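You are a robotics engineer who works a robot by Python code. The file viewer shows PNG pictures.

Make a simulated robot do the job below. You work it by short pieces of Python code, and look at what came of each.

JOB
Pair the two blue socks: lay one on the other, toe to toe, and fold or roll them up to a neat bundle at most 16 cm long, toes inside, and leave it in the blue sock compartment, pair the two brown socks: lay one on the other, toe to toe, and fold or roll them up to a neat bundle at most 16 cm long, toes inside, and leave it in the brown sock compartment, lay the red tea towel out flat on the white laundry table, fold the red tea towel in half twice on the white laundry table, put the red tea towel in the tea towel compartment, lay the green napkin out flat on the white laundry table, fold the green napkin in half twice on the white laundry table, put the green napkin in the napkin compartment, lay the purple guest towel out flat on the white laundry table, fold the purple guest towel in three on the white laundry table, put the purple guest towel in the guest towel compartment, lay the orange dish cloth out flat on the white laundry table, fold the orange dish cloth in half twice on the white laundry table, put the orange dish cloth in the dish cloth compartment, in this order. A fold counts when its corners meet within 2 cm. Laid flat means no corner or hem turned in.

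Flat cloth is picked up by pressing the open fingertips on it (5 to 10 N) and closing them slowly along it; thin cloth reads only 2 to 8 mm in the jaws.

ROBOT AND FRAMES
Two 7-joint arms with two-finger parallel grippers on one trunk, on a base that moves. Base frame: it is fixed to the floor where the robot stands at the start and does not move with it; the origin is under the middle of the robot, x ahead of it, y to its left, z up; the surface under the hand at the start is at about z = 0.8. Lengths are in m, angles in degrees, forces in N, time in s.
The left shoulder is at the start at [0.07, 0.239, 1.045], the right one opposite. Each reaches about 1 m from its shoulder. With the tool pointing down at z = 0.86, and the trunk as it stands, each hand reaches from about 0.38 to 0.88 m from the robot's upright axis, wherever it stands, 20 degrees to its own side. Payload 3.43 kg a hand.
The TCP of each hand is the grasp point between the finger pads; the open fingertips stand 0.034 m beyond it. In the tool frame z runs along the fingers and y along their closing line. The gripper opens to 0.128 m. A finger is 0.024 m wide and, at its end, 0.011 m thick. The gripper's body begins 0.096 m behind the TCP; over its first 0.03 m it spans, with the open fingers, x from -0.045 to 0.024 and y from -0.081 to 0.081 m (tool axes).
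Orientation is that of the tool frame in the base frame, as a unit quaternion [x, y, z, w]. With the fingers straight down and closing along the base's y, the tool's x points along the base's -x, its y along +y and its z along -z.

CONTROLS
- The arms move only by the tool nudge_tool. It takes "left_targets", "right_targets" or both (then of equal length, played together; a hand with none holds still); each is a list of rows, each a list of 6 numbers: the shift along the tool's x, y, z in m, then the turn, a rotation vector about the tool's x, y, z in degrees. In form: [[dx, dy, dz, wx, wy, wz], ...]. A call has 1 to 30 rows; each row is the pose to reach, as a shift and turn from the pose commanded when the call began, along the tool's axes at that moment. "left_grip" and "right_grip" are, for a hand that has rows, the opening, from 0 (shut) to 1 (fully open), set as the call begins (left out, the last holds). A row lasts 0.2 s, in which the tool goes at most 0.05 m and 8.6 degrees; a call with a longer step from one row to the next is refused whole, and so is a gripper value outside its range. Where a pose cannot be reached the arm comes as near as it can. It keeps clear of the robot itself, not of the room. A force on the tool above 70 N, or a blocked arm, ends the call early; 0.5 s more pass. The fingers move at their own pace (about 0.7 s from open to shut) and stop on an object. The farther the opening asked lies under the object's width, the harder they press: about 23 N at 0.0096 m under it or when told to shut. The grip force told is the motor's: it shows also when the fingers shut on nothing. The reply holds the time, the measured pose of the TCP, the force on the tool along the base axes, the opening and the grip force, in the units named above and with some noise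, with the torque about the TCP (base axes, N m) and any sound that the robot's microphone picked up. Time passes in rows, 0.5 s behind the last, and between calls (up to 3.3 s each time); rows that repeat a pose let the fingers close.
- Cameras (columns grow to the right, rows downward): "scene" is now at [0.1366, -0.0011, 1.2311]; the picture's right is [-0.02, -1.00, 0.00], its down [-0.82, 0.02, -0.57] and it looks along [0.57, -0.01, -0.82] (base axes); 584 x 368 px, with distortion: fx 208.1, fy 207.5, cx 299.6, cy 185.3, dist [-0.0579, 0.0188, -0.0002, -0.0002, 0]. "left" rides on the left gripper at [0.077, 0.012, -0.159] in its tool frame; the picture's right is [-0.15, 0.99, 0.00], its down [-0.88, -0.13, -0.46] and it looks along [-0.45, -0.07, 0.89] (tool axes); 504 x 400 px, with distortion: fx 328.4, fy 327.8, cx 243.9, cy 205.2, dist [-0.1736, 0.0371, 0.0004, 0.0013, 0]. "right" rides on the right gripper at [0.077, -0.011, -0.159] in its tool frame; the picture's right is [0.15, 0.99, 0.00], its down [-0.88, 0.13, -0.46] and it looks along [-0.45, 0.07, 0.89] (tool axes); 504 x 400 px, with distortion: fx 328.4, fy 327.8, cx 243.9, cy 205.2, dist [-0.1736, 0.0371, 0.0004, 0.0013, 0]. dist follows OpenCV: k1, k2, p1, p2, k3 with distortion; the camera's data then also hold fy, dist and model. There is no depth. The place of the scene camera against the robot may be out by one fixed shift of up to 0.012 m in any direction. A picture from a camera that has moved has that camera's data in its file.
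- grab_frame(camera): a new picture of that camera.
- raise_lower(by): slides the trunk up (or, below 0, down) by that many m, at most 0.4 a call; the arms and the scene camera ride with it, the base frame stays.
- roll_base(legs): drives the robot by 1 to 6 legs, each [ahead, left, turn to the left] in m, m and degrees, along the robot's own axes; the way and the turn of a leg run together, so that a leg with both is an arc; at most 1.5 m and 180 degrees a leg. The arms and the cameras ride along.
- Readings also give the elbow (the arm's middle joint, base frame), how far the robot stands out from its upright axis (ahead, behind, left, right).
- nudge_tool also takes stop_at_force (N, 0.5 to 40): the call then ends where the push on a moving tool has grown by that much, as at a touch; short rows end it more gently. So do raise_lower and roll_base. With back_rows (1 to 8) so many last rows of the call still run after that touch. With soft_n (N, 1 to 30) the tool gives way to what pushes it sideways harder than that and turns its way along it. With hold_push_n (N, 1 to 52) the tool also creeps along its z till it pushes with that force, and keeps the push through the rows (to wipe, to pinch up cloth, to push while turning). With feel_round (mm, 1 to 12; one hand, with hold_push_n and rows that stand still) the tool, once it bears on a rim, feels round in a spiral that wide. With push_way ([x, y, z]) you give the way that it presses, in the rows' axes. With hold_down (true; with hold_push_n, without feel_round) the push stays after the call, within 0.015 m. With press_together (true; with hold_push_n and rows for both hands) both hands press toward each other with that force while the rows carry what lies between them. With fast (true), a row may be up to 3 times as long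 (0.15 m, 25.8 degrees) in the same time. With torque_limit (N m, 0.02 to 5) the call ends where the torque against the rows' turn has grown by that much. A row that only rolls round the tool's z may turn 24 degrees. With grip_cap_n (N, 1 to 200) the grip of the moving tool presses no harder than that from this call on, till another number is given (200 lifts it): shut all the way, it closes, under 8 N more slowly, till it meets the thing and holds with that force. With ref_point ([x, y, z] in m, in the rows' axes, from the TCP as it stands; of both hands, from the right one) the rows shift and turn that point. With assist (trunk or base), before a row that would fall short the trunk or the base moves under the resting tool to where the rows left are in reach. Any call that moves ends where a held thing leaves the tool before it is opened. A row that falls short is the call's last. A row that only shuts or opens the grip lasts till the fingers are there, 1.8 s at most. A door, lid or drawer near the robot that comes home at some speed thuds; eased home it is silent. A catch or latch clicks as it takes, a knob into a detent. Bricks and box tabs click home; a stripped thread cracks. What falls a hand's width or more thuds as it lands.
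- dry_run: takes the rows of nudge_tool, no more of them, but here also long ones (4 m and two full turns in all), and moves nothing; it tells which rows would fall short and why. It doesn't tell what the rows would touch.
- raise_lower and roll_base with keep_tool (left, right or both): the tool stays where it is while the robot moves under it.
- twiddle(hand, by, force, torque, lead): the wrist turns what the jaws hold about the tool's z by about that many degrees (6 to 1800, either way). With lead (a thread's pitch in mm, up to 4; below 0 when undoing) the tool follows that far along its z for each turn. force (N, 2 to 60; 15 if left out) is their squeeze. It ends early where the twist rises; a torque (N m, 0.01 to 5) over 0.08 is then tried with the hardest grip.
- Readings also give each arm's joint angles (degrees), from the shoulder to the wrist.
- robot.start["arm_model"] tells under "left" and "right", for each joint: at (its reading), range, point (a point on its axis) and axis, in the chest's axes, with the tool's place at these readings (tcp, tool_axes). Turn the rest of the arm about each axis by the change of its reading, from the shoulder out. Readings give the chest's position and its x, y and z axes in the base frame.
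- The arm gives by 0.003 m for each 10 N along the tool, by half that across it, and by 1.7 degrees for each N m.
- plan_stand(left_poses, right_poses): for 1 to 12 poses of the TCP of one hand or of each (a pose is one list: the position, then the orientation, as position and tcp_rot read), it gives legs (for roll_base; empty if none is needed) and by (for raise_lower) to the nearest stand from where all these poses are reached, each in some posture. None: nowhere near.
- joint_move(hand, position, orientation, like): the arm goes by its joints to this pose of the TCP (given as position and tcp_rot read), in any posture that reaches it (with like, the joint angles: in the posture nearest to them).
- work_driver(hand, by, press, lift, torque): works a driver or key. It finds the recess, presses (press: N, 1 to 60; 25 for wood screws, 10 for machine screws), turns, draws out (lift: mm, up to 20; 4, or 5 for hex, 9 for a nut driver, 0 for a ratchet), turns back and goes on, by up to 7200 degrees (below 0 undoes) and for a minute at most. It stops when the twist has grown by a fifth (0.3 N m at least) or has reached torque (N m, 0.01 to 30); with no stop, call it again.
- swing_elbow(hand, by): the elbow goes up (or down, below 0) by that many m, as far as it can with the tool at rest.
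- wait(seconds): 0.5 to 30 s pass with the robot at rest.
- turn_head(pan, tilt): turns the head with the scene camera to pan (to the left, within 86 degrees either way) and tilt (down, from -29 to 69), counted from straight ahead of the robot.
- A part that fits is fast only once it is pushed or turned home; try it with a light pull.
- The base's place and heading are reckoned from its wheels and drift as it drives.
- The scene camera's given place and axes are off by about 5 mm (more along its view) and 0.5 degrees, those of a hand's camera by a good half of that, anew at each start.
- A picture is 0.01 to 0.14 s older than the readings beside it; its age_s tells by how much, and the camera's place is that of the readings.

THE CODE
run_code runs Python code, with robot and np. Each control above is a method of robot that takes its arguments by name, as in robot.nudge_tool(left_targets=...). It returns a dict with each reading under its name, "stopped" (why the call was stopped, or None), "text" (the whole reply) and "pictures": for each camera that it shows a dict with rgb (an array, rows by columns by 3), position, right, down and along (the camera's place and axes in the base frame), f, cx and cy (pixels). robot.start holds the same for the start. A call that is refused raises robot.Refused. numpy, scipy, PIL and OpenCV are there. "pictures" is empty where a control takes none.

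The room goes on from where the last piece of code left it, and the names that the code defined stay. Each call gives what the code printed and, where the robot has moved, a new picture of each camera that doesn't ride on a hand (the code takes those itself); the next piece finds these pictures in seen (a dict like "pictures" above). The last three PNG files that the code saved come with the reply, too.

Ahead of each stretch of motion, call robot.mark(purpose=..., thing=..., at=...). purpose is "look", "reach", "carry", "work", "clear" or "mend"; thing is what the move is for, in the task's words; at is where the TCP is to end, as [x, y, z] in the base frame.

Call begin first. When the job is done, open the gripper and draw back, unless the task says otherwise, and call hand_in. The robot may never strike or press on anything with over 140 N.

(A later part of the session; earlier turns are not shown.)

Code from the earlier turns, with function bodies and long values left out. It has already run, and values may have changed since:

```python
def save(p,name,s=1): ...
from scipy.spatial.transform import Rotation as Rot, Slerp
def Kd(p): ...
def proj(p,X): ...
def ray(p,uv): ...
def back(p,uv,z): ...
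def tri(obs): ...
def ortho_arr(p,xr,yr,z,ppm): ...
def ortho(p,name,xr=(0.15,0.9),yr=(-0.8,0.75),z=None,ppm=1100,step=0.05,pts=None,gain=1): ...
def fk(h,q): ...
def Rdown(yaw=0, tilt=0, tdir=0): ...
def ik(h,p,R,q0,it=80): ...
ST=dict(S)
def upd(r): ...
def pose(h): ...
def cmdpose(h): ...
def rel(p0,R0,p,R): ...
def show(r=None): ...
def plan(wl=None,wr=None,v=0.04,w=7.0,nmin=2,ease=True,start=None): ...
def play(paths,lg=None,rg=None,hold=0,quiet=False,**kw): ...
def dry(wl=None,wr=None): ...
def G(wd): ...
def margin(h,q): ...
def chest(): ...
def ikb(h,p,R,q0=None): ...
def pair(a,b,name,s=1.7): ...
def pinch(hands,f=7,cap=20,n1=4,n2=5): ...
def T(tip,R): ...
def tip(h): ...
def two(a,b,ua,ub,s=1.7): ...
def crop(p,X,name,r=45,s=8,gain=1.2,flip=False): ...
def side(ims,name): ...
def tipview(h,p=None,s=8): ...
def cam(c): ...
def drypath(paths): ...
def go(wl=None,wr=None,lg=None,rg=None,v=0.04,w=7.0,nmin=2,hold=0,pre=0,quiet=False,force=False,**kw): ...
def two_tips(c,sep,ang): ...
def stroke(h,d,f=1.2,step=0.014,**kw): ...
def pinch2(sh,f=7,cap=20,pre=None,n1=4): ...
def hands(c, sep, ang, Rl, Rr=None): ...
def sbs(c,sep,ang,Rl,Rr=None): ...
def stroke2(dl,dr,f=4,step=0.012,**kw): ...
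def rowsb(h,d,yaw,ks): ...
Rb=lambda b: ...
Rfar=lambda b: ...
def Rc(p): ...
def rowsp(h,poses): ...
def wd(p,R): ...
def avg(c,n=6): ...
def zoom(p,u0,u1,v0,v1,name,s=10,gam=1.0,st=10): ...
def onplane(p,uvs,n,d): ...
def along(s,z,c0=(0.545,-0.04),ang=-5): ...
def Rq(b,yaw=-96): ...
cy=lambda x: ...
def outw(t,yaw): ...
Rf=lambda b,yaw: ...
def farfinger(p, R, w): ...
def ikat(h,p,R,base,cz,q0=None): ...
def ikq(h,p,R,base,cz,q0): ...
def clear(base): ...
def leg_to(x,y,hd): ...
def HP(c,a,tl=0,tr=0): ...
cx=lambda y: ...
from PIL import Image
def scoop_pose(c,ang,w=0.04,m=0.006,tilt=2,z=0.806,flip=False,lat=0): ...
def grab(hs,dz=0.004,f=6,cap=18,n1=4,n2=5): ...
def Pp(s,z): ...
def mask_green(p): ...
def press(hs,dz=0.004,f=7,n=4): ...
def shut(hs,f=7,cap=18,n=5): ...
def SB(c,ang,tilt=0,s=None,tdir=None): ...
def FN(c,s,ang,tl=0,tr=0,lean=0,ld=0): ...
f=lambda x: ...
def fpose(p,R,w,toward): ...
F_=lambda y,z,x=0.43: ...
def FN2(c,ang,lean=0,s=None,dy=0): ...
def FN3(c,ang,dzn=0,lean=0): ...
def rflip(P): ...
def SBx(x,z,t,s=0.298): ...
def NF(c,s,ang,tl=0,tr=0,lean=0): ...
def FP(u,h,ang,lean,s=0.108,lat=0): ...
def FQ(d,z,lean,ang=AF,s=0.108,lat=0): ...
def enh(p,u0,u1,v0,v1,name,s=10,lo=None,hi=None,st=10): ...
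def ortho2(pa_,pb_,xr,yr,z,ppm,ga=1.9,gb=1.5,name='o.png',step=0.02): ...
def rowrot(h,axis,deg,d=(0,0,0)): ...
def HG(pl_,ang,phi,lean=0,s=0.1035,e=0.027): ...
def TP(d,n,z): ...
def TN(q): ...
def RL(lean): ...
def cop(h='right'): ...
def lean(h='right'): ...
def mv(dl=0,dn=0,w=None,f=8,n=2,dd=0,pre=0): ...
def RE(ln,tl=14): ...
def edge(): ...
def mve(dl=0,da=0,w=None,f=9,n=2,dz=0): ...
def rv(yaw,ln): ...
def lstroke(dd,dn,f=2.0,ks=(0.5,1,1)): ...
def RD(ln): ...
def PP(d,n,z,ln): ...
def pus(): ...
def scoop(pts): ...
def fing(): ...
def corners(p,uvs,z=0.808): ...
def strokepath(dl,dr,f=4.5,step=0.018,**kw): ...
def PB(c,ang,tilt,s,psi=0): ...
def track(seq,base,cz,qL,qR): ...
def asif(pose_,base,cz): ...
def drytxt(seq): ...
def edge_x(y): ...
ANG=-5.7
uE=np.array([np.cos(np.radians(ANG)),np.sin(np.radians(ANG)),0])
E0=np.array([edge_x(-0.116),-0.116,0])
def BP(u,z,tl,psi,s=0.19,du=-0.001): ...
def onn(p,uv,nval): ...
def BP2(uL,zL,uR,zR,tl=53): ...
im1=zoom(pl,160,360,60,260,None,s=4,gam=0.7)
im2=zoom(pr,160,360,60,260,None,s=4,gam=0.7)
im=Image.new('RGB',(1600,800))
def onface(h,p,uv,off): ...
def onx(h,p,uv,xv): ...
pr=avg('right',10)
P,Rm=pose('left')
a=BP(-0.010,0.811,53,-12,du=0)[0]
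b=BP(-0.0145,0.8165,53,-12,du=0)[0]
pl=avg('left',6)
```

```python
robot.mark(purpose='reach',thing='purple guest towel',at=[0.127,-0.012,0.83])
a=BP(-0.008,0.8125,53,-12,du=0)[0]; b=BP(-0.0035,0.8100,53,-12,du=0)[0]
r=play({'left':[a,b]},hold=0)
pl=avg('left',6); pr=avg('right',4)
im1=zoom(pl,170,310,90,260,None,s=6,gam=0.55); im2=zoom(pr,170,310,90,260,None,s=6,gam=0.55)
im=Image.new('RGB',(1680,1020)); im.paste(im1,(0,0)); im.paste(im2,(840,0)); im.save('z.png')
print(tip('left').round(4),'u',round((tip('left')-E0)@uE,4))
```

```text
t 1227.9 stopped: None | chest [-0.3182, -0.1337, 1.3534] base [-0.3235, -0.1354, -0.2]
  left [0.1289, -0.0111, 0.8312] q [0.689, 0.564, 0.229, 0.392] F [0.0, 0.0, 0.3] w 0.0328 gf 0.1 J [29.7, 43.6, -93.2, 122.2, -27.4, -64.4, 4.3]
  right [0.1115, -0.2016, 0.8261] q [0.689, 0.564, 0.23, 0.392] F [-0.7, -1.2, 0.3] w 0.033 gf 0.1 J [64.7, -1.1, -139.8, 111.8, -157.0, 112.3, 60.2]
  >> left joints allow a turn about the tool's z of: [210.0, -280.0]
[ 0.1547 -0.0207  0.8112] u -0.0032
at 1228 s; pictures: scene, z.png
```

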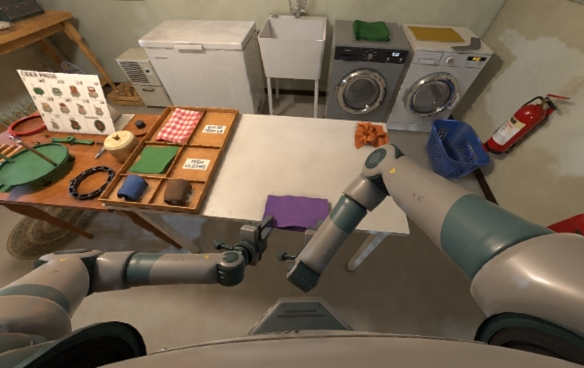

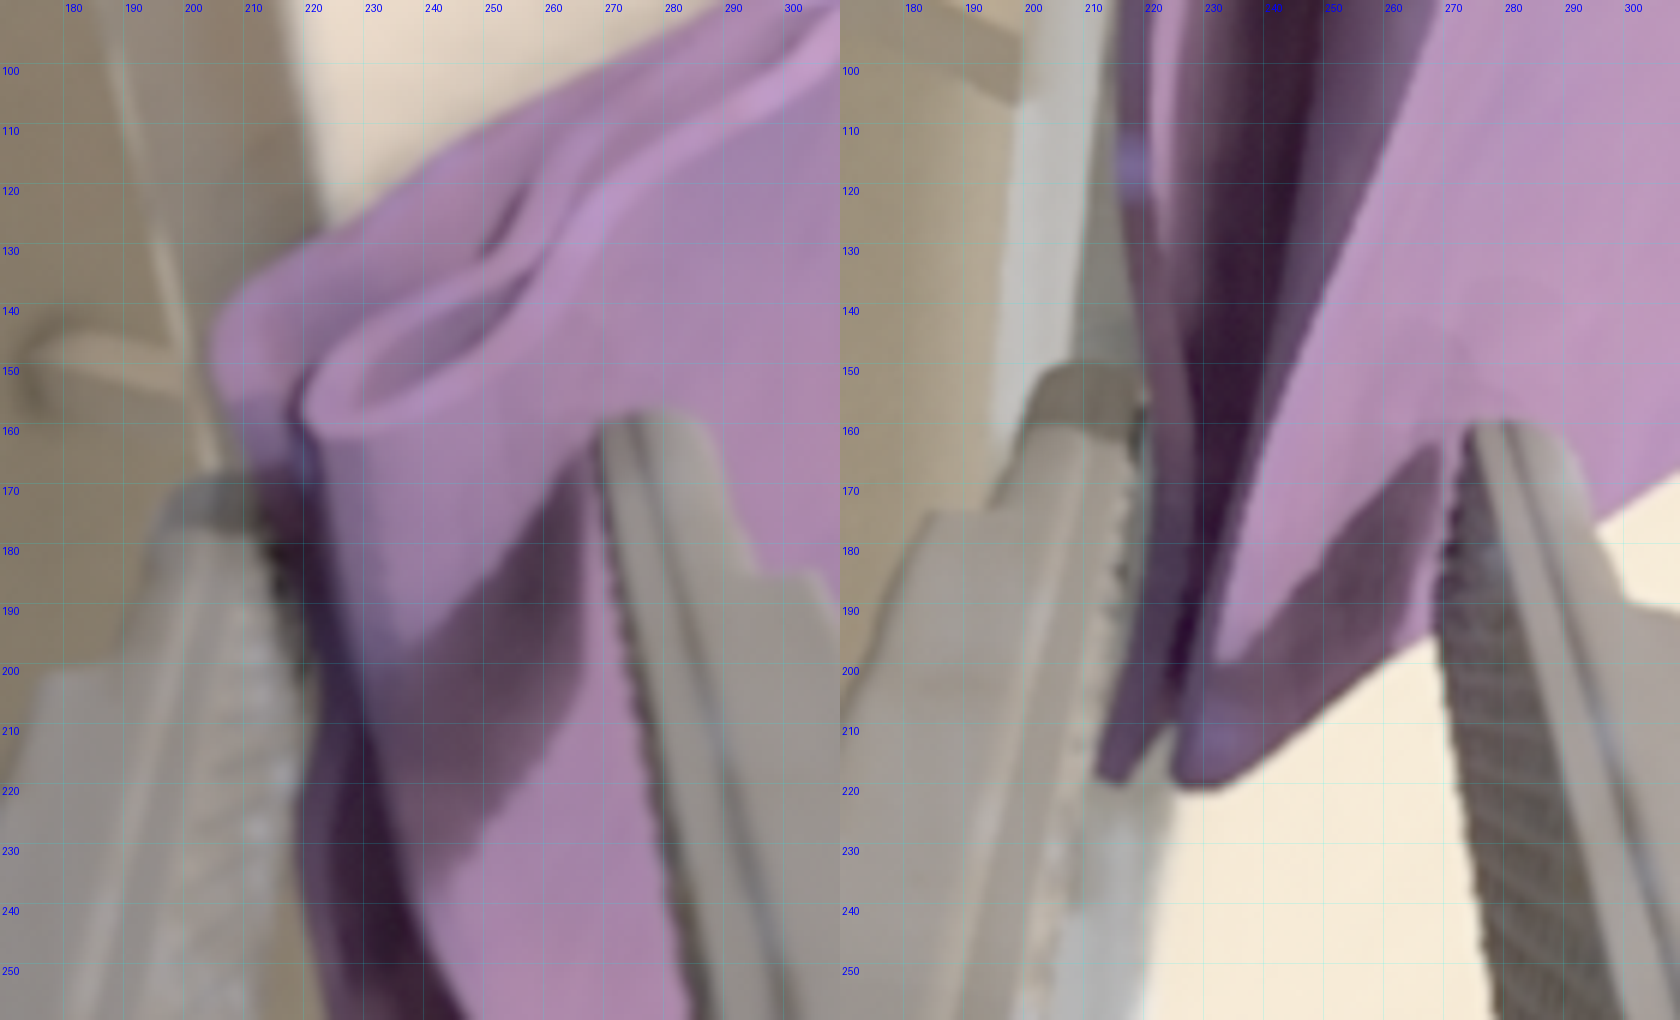

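```python
robot.mark(purpose='mend',thing='purple guest towel',at=[0.146,-0.012,0.858])
cE=np.array([np.cos(np.radians(53)),np.sin(np.radians(53))])
def LF(cl,cr,w):
    "poses from the lower fingertips' inner corners (u,z)"
    a=np.array(cl)+cE*w/2; b=np.array(cr)+cE*w/2
    return BP(a[0],a[1],53,-12,du=0)[0],BP(b[0],b[1],53,-12,du=0)[1]
def pl2(seq,**kw): return play({'left':[s[0] for s in seq],'right':[s[1] for s in seq]},**kw)
s0=[LF((-0.023,0.8025),(-0.0125,0.792),0.033),LF((-0.024,0.794),(-0.014,0.787),0.033)]
r=pl2(s0,quiet=True)
s1=[LF((-0.030,0.772),(-0.022,0.772),0.076),LF((-0.024,0.766),(-0.016,0.772),0.076),LF((-0.016,0.764),(-0.011,0.773),0.076),LF((-0.011,0.765),(-0.0095,0.775),0.076)]
print(drypath({'left':[s[0] for s in s1],'right':[s[1] for s in s1]}))
r=pl2(s1,lg=G(0.076),rg=G(0.076))
pl=avg('left',6); pr=avg('right',4)
def two_z(u0,u1,v0,v1,s,gam=0.55):
    im1=zoom(pl,u0,u1,v0,v1,None,s=s,gam=gam); im2=zoom(pr,u0,u1,v0,v1,None,s=s,gam=gam)
    im=Image.new('RGB',(im1.width*2,im1.height)); im.paste(im1,(0,0)); im.paste(im2,(im1.width,0)); im.save('z.png')
two_z(140,340,80,260,4)
for h in ('left','right'): print(h,tip(h).round(4),'u',round((tip(h)-E0)@uE,4))
```

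```text
True
t 1230.3 stopped: None | chest [-0.3182, -0.1337, 1.3536] base [-0.3235, -0.1354, -0.2]
  left [0.1447, -0.0153, 0.8163] q [0.693, 0.561, 0.228, 0.391] F [-0.1, -0.6, 0.1] w 0.0762 gf 0.0 J [30.9, 42.4, -93.2, 118.2, -26.6, -61.5, 5.0]
  right [0.1266, -0.2014, 0.8237] q [0.691, 0.564, 0.23, 0.389] F [-0.5, 0.0, -0.3] w 0.0758 gf 0.0 J [65.7, -0.6, -139.5, 110.3, -157.2, 109.7, 59.2]
  >> left joints allow a turn about the tool's z of: [220.0, -280.0] / right joints allow a turn about the tool's z of: [120.0, -240.0]
left [ 0.1704 -0.025   0.7962] u 0.0128
right [ 0.1523 -0.2109  0.8036] u 0.0133
at 1230 s; pictures: scene, z.png
```

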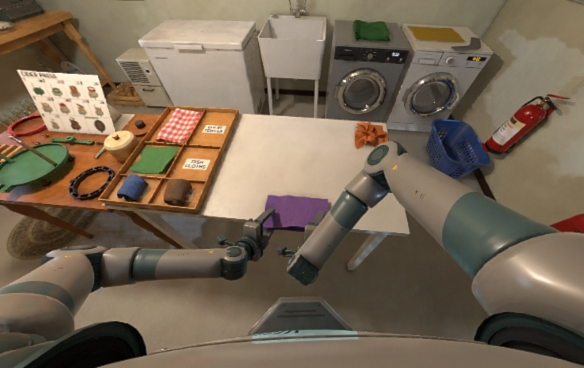

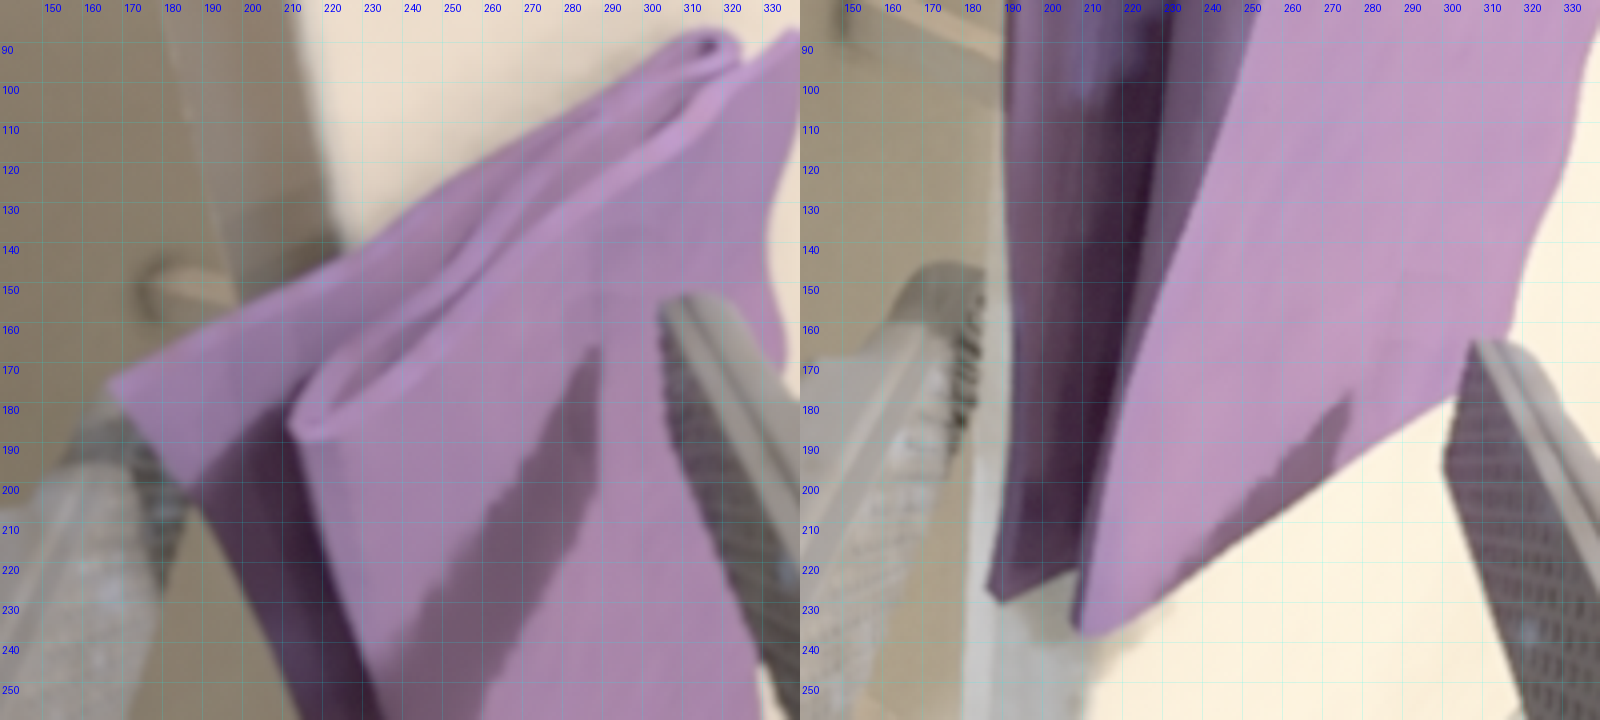

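```python
robot.mark(purpose='reach',thing='purple guest towel',at=[0.127,-0.012,0.83])
s2=[LF((-0.012,0.773),(-0.0095,0.783),0.076),LF((-0.0135,0.784),(-0.010,0.793),0.076),LF((-0.0125,0.796),(-0.008,0.802),0.076),LF((-0.0085,0.806),(-0.0055,0.807),0.076)]
r=pl2(s2)
pl=avg('left',6); pr=avg('right',4); two_z(140,340,80,260,4)
for h in ('left','right'): print(h,tip(h).round(4),'u',round((tip(h)-E0)@uE,4))
```

```text
t 1231.7 stopped: None | chest [-0.3176, -0.1313, 1.3533] base [-0.3235, -0.1354, -0.2]
  left [0.1475, -0.0116, 0.8564] q [0.69, 0.565, 0.229, 0.39] F [0.6, -0.9, 0.1] w 0.0762 gf 0.1 J [33.1, 44.1, -92.2, 124.8, -22.2, -65.6, 1.7]
  right [0.1309, -0.2027, 0.8593] q [0.694, 0.561, 0.228, 0.39] F [0.2, -0.2, 0.3] w 0.0758 gf 0.0 J [70.5, -1.6, -139.5, 115.2, -152.4, 110.9, 61.9]
  >> left joints allow a turn about the tool's z of: [210.0, -280.0] / right joints allow a turn about the tool's z of: [120.0, -240.0]
left [ 0.1732 -0.0211  0.8363] u 0.0153
right [ 0.1565 -0.2124  0.8392] u 0.0177
at 1232 s; pictures: scene, z.png
```

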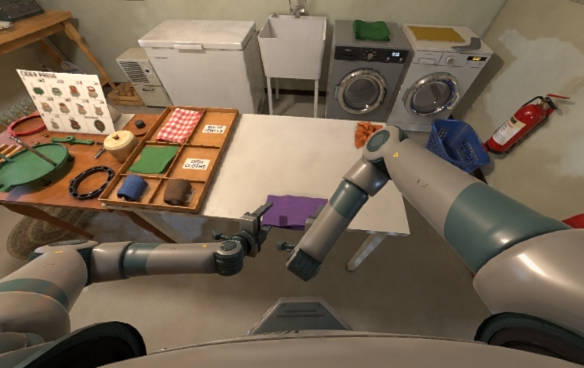

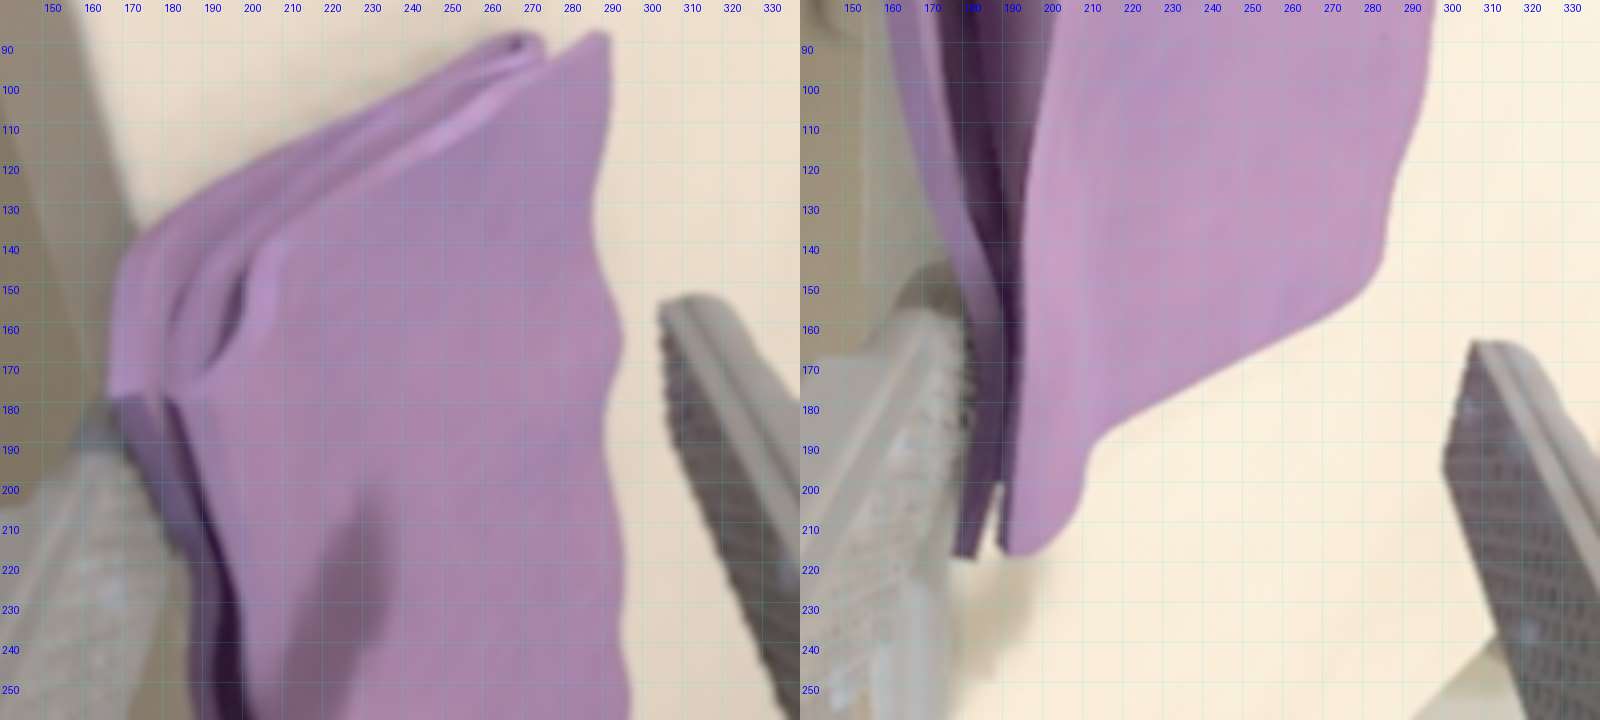

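```python
r=pl2([LF((-0.0085,0.806),(-0.0055,0.807),0.044)],lg=G(0.044),rg=G(0.044),quiet=True)
s=LF((-0.008,0.8075),(-0.0055,0.808),0.009)
r=pl2([s,s,s],lg=0,rg=0,grip_cap_n=20)
pl=avg('left',6); pr=avg('right',4); two_z(160,360,80,260,4)
for h in ('left','right'): print(h,tip(h).round(4),'u',round((tip(h)-E0)@uE,4))
```

```text
t 1234.1 stopped: None | chest [-0.3179, -0.1311, 1.3528] base [-0.3235, -0.1354, -0.2]
  left [0.1271, -0.0105, 0.8299] q [0.691, 0.562, 0.226, 0.394] F [0.7, -0.2, 0.3] w 0.008 gf 18.4 J [30.2, 43.8, -93.5, 122.5, -27.0, -64.1, 4.1]
  right [0.1088, -0.1999, 0.8327] q [0.694, 0.562, 0.225, 0.39] F [-0.3, -0.1, 1.1] w 0.0079 gf 17.9 J [66.6, -2.8, -141.0, 112.8, -153.7, 111.9, 63.2]
  >> left joints allow a turn about the tool's z of: [210.0, -280.0] / right joints allow a turn about the tool's z of: [120.0, -240.0]
left [ 0.1528 -0.0204  0.8099] u -0.0051
right [ 0.1343 -0.2097  0.8125] u -0.0047
at 1234 s; pictures: scene, z.png
```

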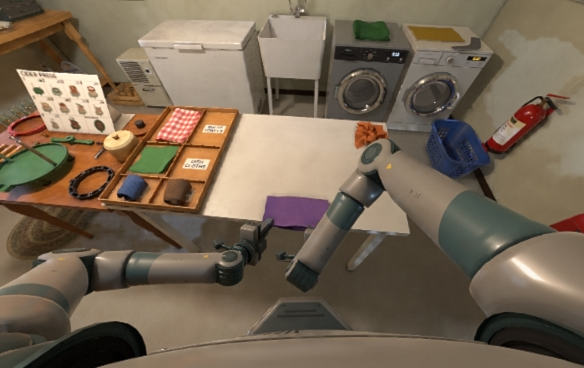

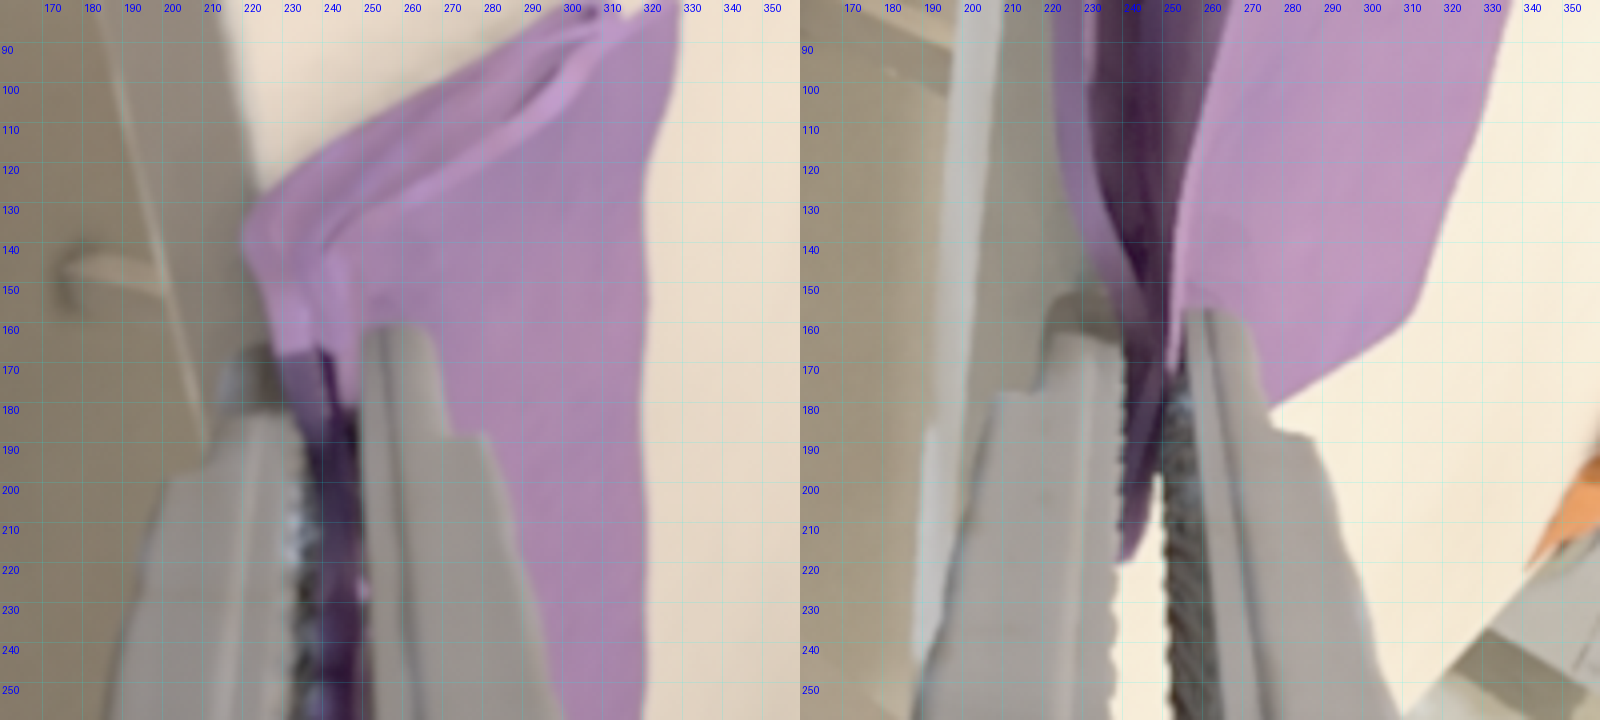

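```python
robot.mark(purpose='carry',thing='purple guest towel',at=[0.60,0.29,0.855])
b0=ST['robot x, y, heading']; bt=(-0.01,0.29,5)
def hereif(c,ang):
    A=Rot.from_euler('z',b0[2]-bt[2],degrees=True).as_matrix(); return A@(np.array(c)-[bt[0],bt[1],0])+[b0[0],b0[1],0],ang+b0[2]-bt[2]
cT,aT=hereif(TP(0.342,-0.075,1.0),84.1); print(cT,aT)
W=[BP(0.002,0.835,48,-12,du=0),BP(0.025,0.88,33,-12,du=0),BP(0.065,0.94,13,-12,du=0)]
c1=E0+uE*0.11+[0,0,0.985]
W+=[PB(c1,ANG+8,3,0.19,-12),PB(c1*0.5+cT*0.5+[0,0,0.005],ANG*0.5+aT*0.5,0,0.19,-12),PB(cT,aT,0,0.19,-12)]
pa=plan([w[0] for w in W],[w[1] for w in W],0.025,6); ok=drypath(pa); print(len(pa['left']),ok)
sp=[np.linalg.norm((a[0]+0.034*a[1][:,2])-(b[0]+0.034*b[1][:,2])) for a,b in zip(pa['left'],pa['right'])]; print(np.round(sp,4))
```

```text
[ 0.3792 -0.1209  1.    ] 78.89999999999999
24 True
[0.1901 0.19   0.19   0.19   0.1901 0.1902 0.1901 0.1901 0.1906 0.1905
 0.1893 0.188  0.1873 0.1874 0.1884 0.1898 0.1907 0.1907 0.1902 0.1894
 0.1889 0.1888 0.1894 0.19  ]
at 1234 s; pictures: scene
```

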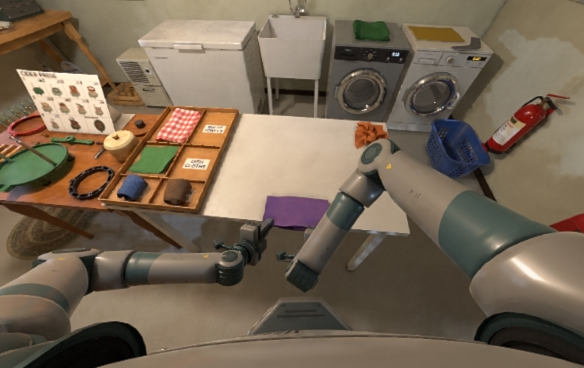

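```python
r=play(pa)
pl=avg('left',5); pr=avg('right',5); ps=avg('scene',6); pair(pl,pr,'p.png'); save(ps,'s.png',2)
print({k:v for k,v in r.items() if 'stand' in k or 'elbow' in k})
```

```text
t 1239.6 stopped: None | chest [-0.3152, -0.1337, 1.3545] base [-0.3235, -0.1354, -0.2]
  left [0.279, -0.1023, 1.034] q [0.093, 0.99, -0.008, 0.105] F [1.0, -0.6, -0.3] w 0.0078 gf 18.7 J [68.6, 20.5, -75.4, 104.8, 60.4, -96.9, 67.2]
  right [0.4662, -0.1382, 1.0343] q [0.097, 0.99, -0.01, 0.106] F [-0.3, 0.2, 0.0] w 0.0079 gf 18.5 J [90.3, 2.5, -108.1, 54.3, -90.5, 69.9, -115.0]
  >> left joints allow a turn about the tool's z of: [250.0, -120.0] / right joints allow a turn about the tool's z of: [290.0, -50.0]
{'left_elbow': [0.1336, 0.2276, 1.2124], 'right_elbow': [0.1763, -0.3614, 1.3466], 'stands out': [0.814, 0.299, 0.431, 0.311]}
at 1240 s; pictures: scene, p.png, s.png
```

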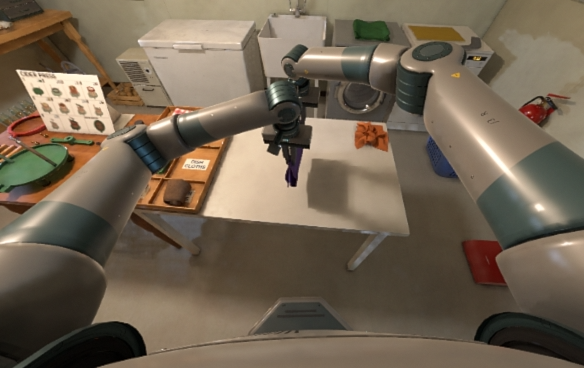

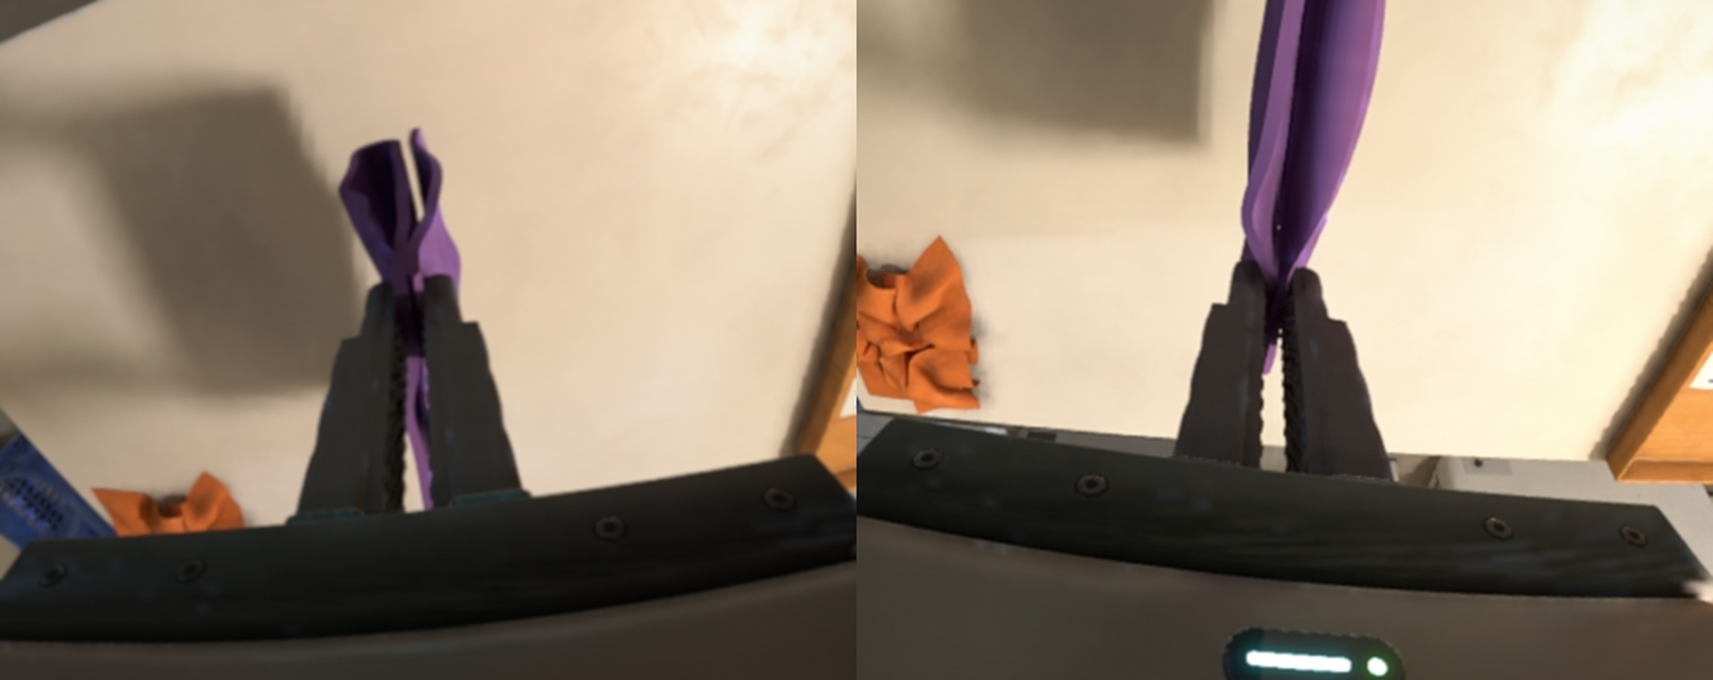

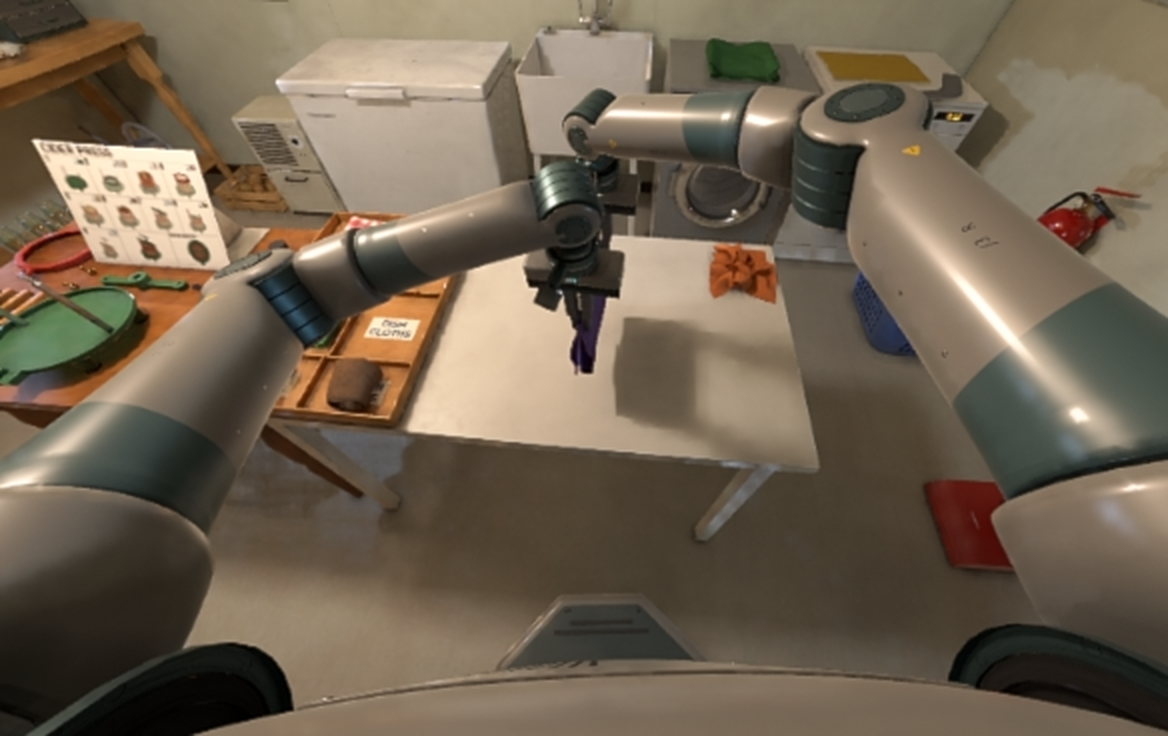

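```python
print([round(clear(tuple(np.array(b0)+(np.array(bt)-b0)*k/5)),3) for k in range(6)], back(ps,[(196,253),(349,269)],0.0).round(3))
leg=leg_to(*bt); print(leg)
r=upd(robot.roll_base(legs=[leg])); show(r)
pl=avg('left',6); pr=avg('right',6); ps=avg('scene',8); pair(pl,pr,'p.png'); save(ps,'s.png',2)
ortho2(pl,pr,(0.5,0.9),(0.18,0.52),0.83,2300,1.2,1.2)
print(tip('left'),tip('right'),TN(tip('left')),TN(tip('right')))
```

```text
[0.26, 0.278, 0.292, 0.315, 0.239, 0.134] [[ 0.279  0.643  0.   ]
 [ 0.15  -0.479  0.   ]]
[0.33115255094605095, 0.4120402330734511, 5.2]
t 1243.4 stopped: None | chest [0.0034, 0.2977, 1.3539] base [-0.0015, 0.2973, 4.9]
  left [0.5936, 0.3847, 1.0342] q [0.048, 0.993, -0.003, 0.106] F [0.6, -0.2, -1.0] w 0.0078 gf 18.7 J [68.7, 20.5, -75.4, 104.9, 60.4, -96.9, 67.2]
  right [0.7824, 0.3658, 1.0346] q [0.048, 0.993, -0.006, 0.106] F [0.1, -0.4, -0.3] w 0.0079 gf 18.7 J [90.4, 2.6, -108.1, 54.5, -90.5, 69.9, -115.2]
[0.6008 0.3842 1.001 ] [0.7895 0.365  1.0014] (np.float64(0.2531), np.float64(-0.0681), np.float64(1.001)) (np.float64(0.4429), np.float64(-0.0677), np.float64(1.0014))
at 1244 s; pictures: scene, p.png, s.png, o.png
```

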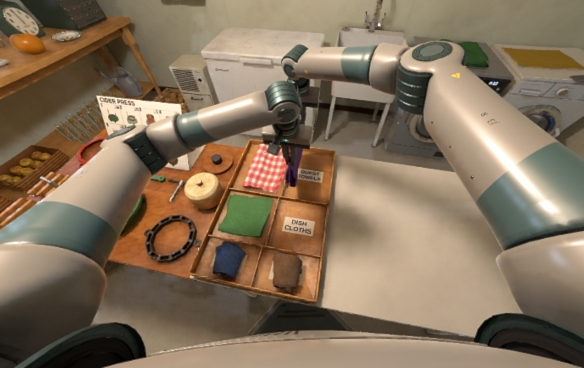

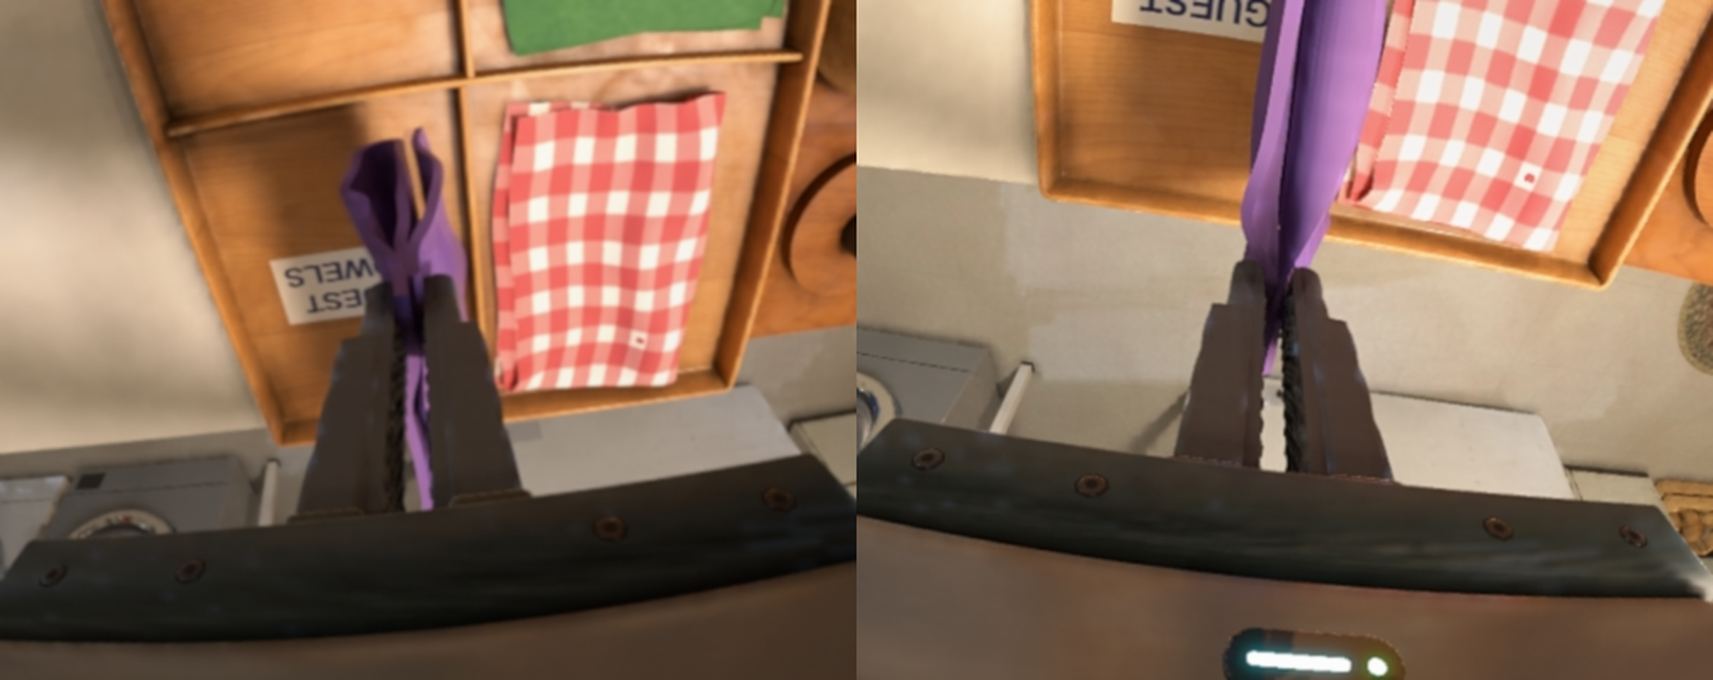

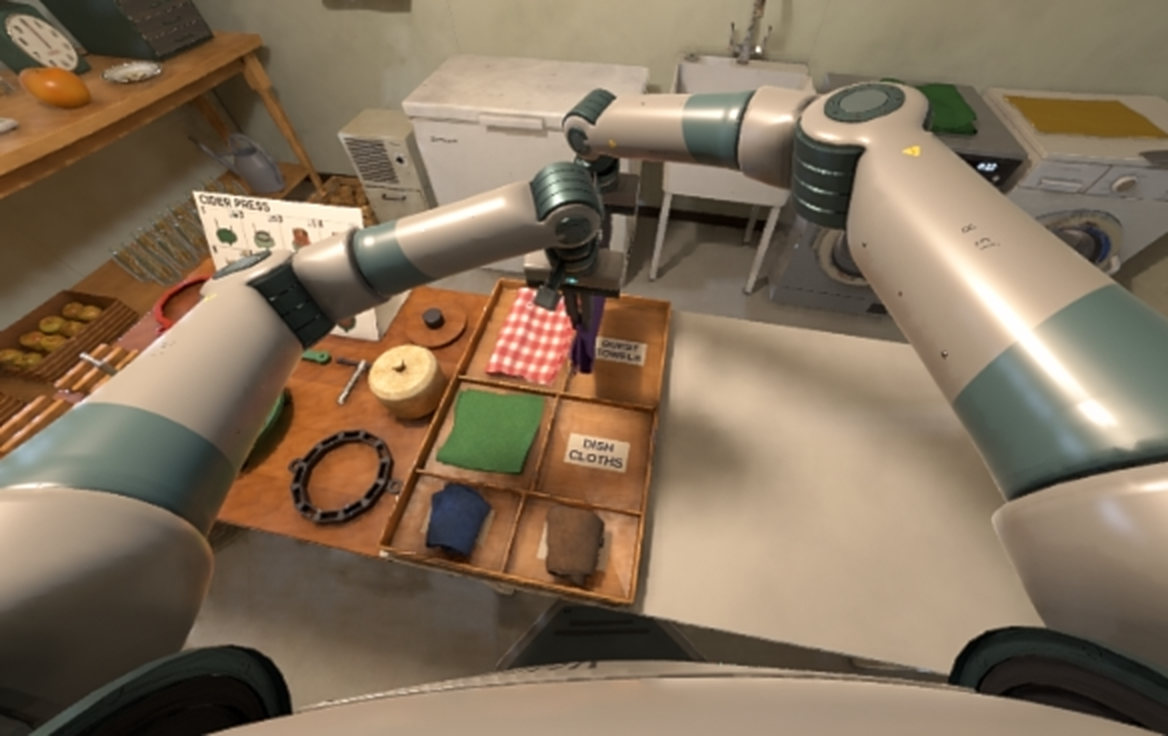

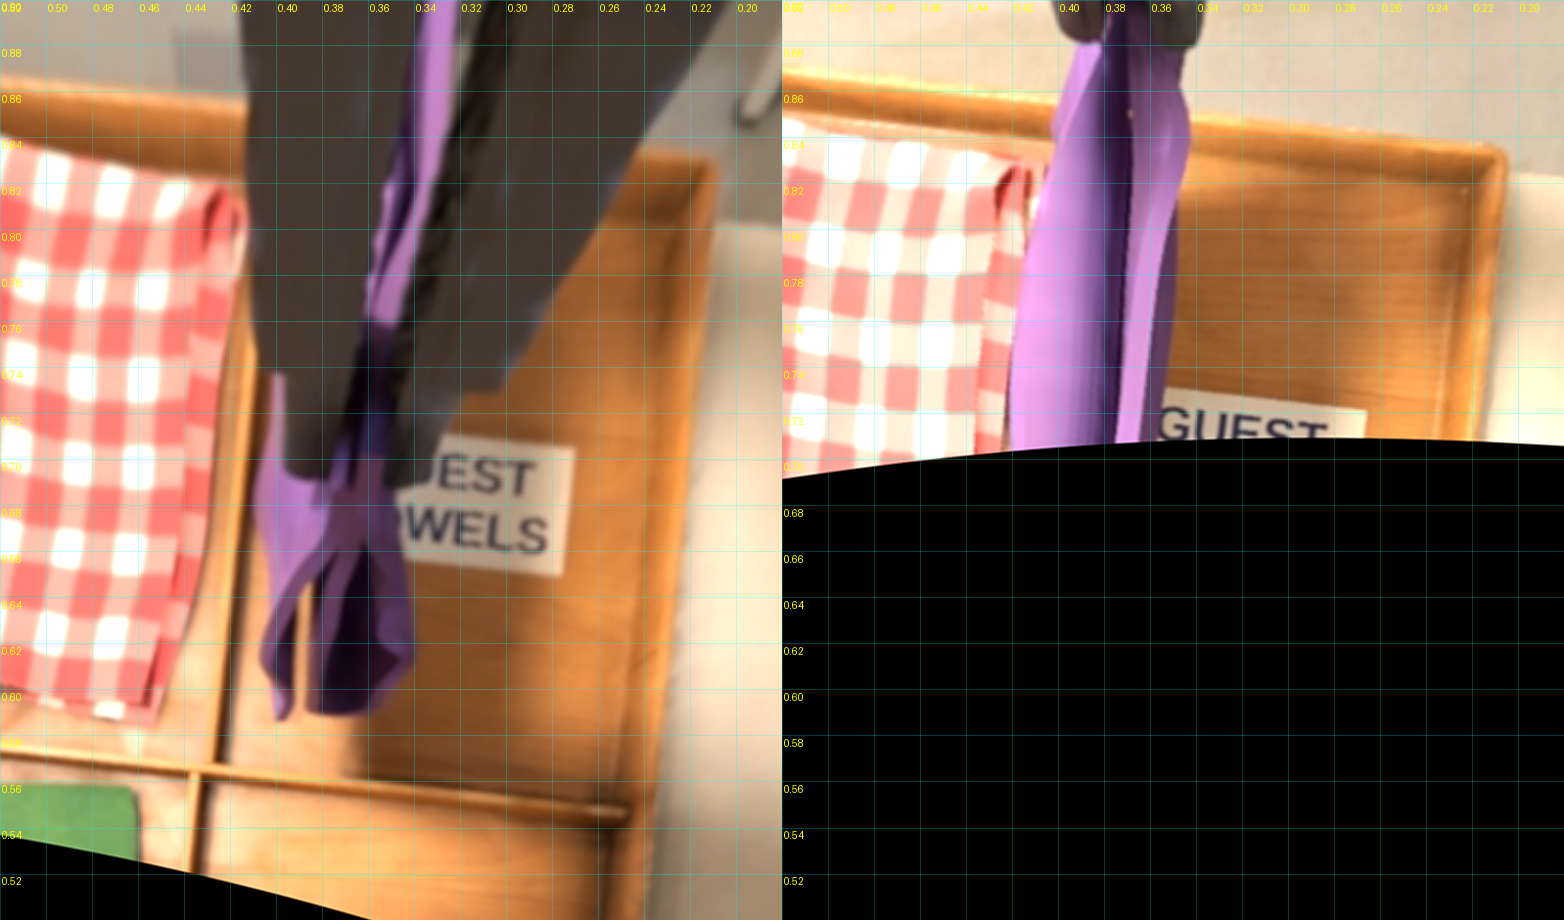

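```python
def TB(n,z,tl,d=0.352,s=0.19): return PB(TP(d,n,z),84.1,tl,s,-12)
seq=[TB(-0.073,0.975,8),TB(-0.076,0.948,16),TB(-0.09,0.912,22),TB(-0.12,0.872,28),TB(-0.15,0.84,32),TB(-0.168,0.824,33)]
print(drytxt(seq))
r=go([s[0] for s in seq[:2]],[s[1] for s in seq[:2]],v=0.018,w=4)
pl=avg('left',6); pr=avg('right',6); ps=avg('scene',8); pair(pl,pr,'p.png')
zoom(ps,255,345,135,215,'z3.png',s=12,gam=0.7)
print(TN(tip('left')),TN(tip('right')))
```

```text
every row is in reach
t 1246.8 stopped: None | chest [0.0048, 0.2995, 1.3538] base [-0.0015, 0.2974, 4.9]
  left [0.596, 0.3687, 0.9795] q [0.066, 0.983, 0.134, 0.111] F [0.5, 0.5, -0.3] w 0.0078 gf 18.4 J [68.6, 11.5, -85.3, 96.6, 52.2, -103.7, 68.4]
  right [0.7871, 0.3496, 0.9796] q [0.067, 0.983, 0.134, 0.109] F [-0.7, -0.3, 0.9] w 0.0079 gf 18.9 J [83.7, 12.9, -104.2, 62.7, -92.3, 53.7, -114.8]
  >> left joints allow a turn about the tool's z of: [250.0, -110.0] / right joints allow a turn about the tool's z of: [290.0, -50.0]
(np.float64(0.2571), np.float64(-0.0748), np.float64(0.9476)) (np.float64(0.449), np.float64(-0.0741), np.float64(0.9476))
at 1247 s; pictures: scene, p.png, z3.png
```

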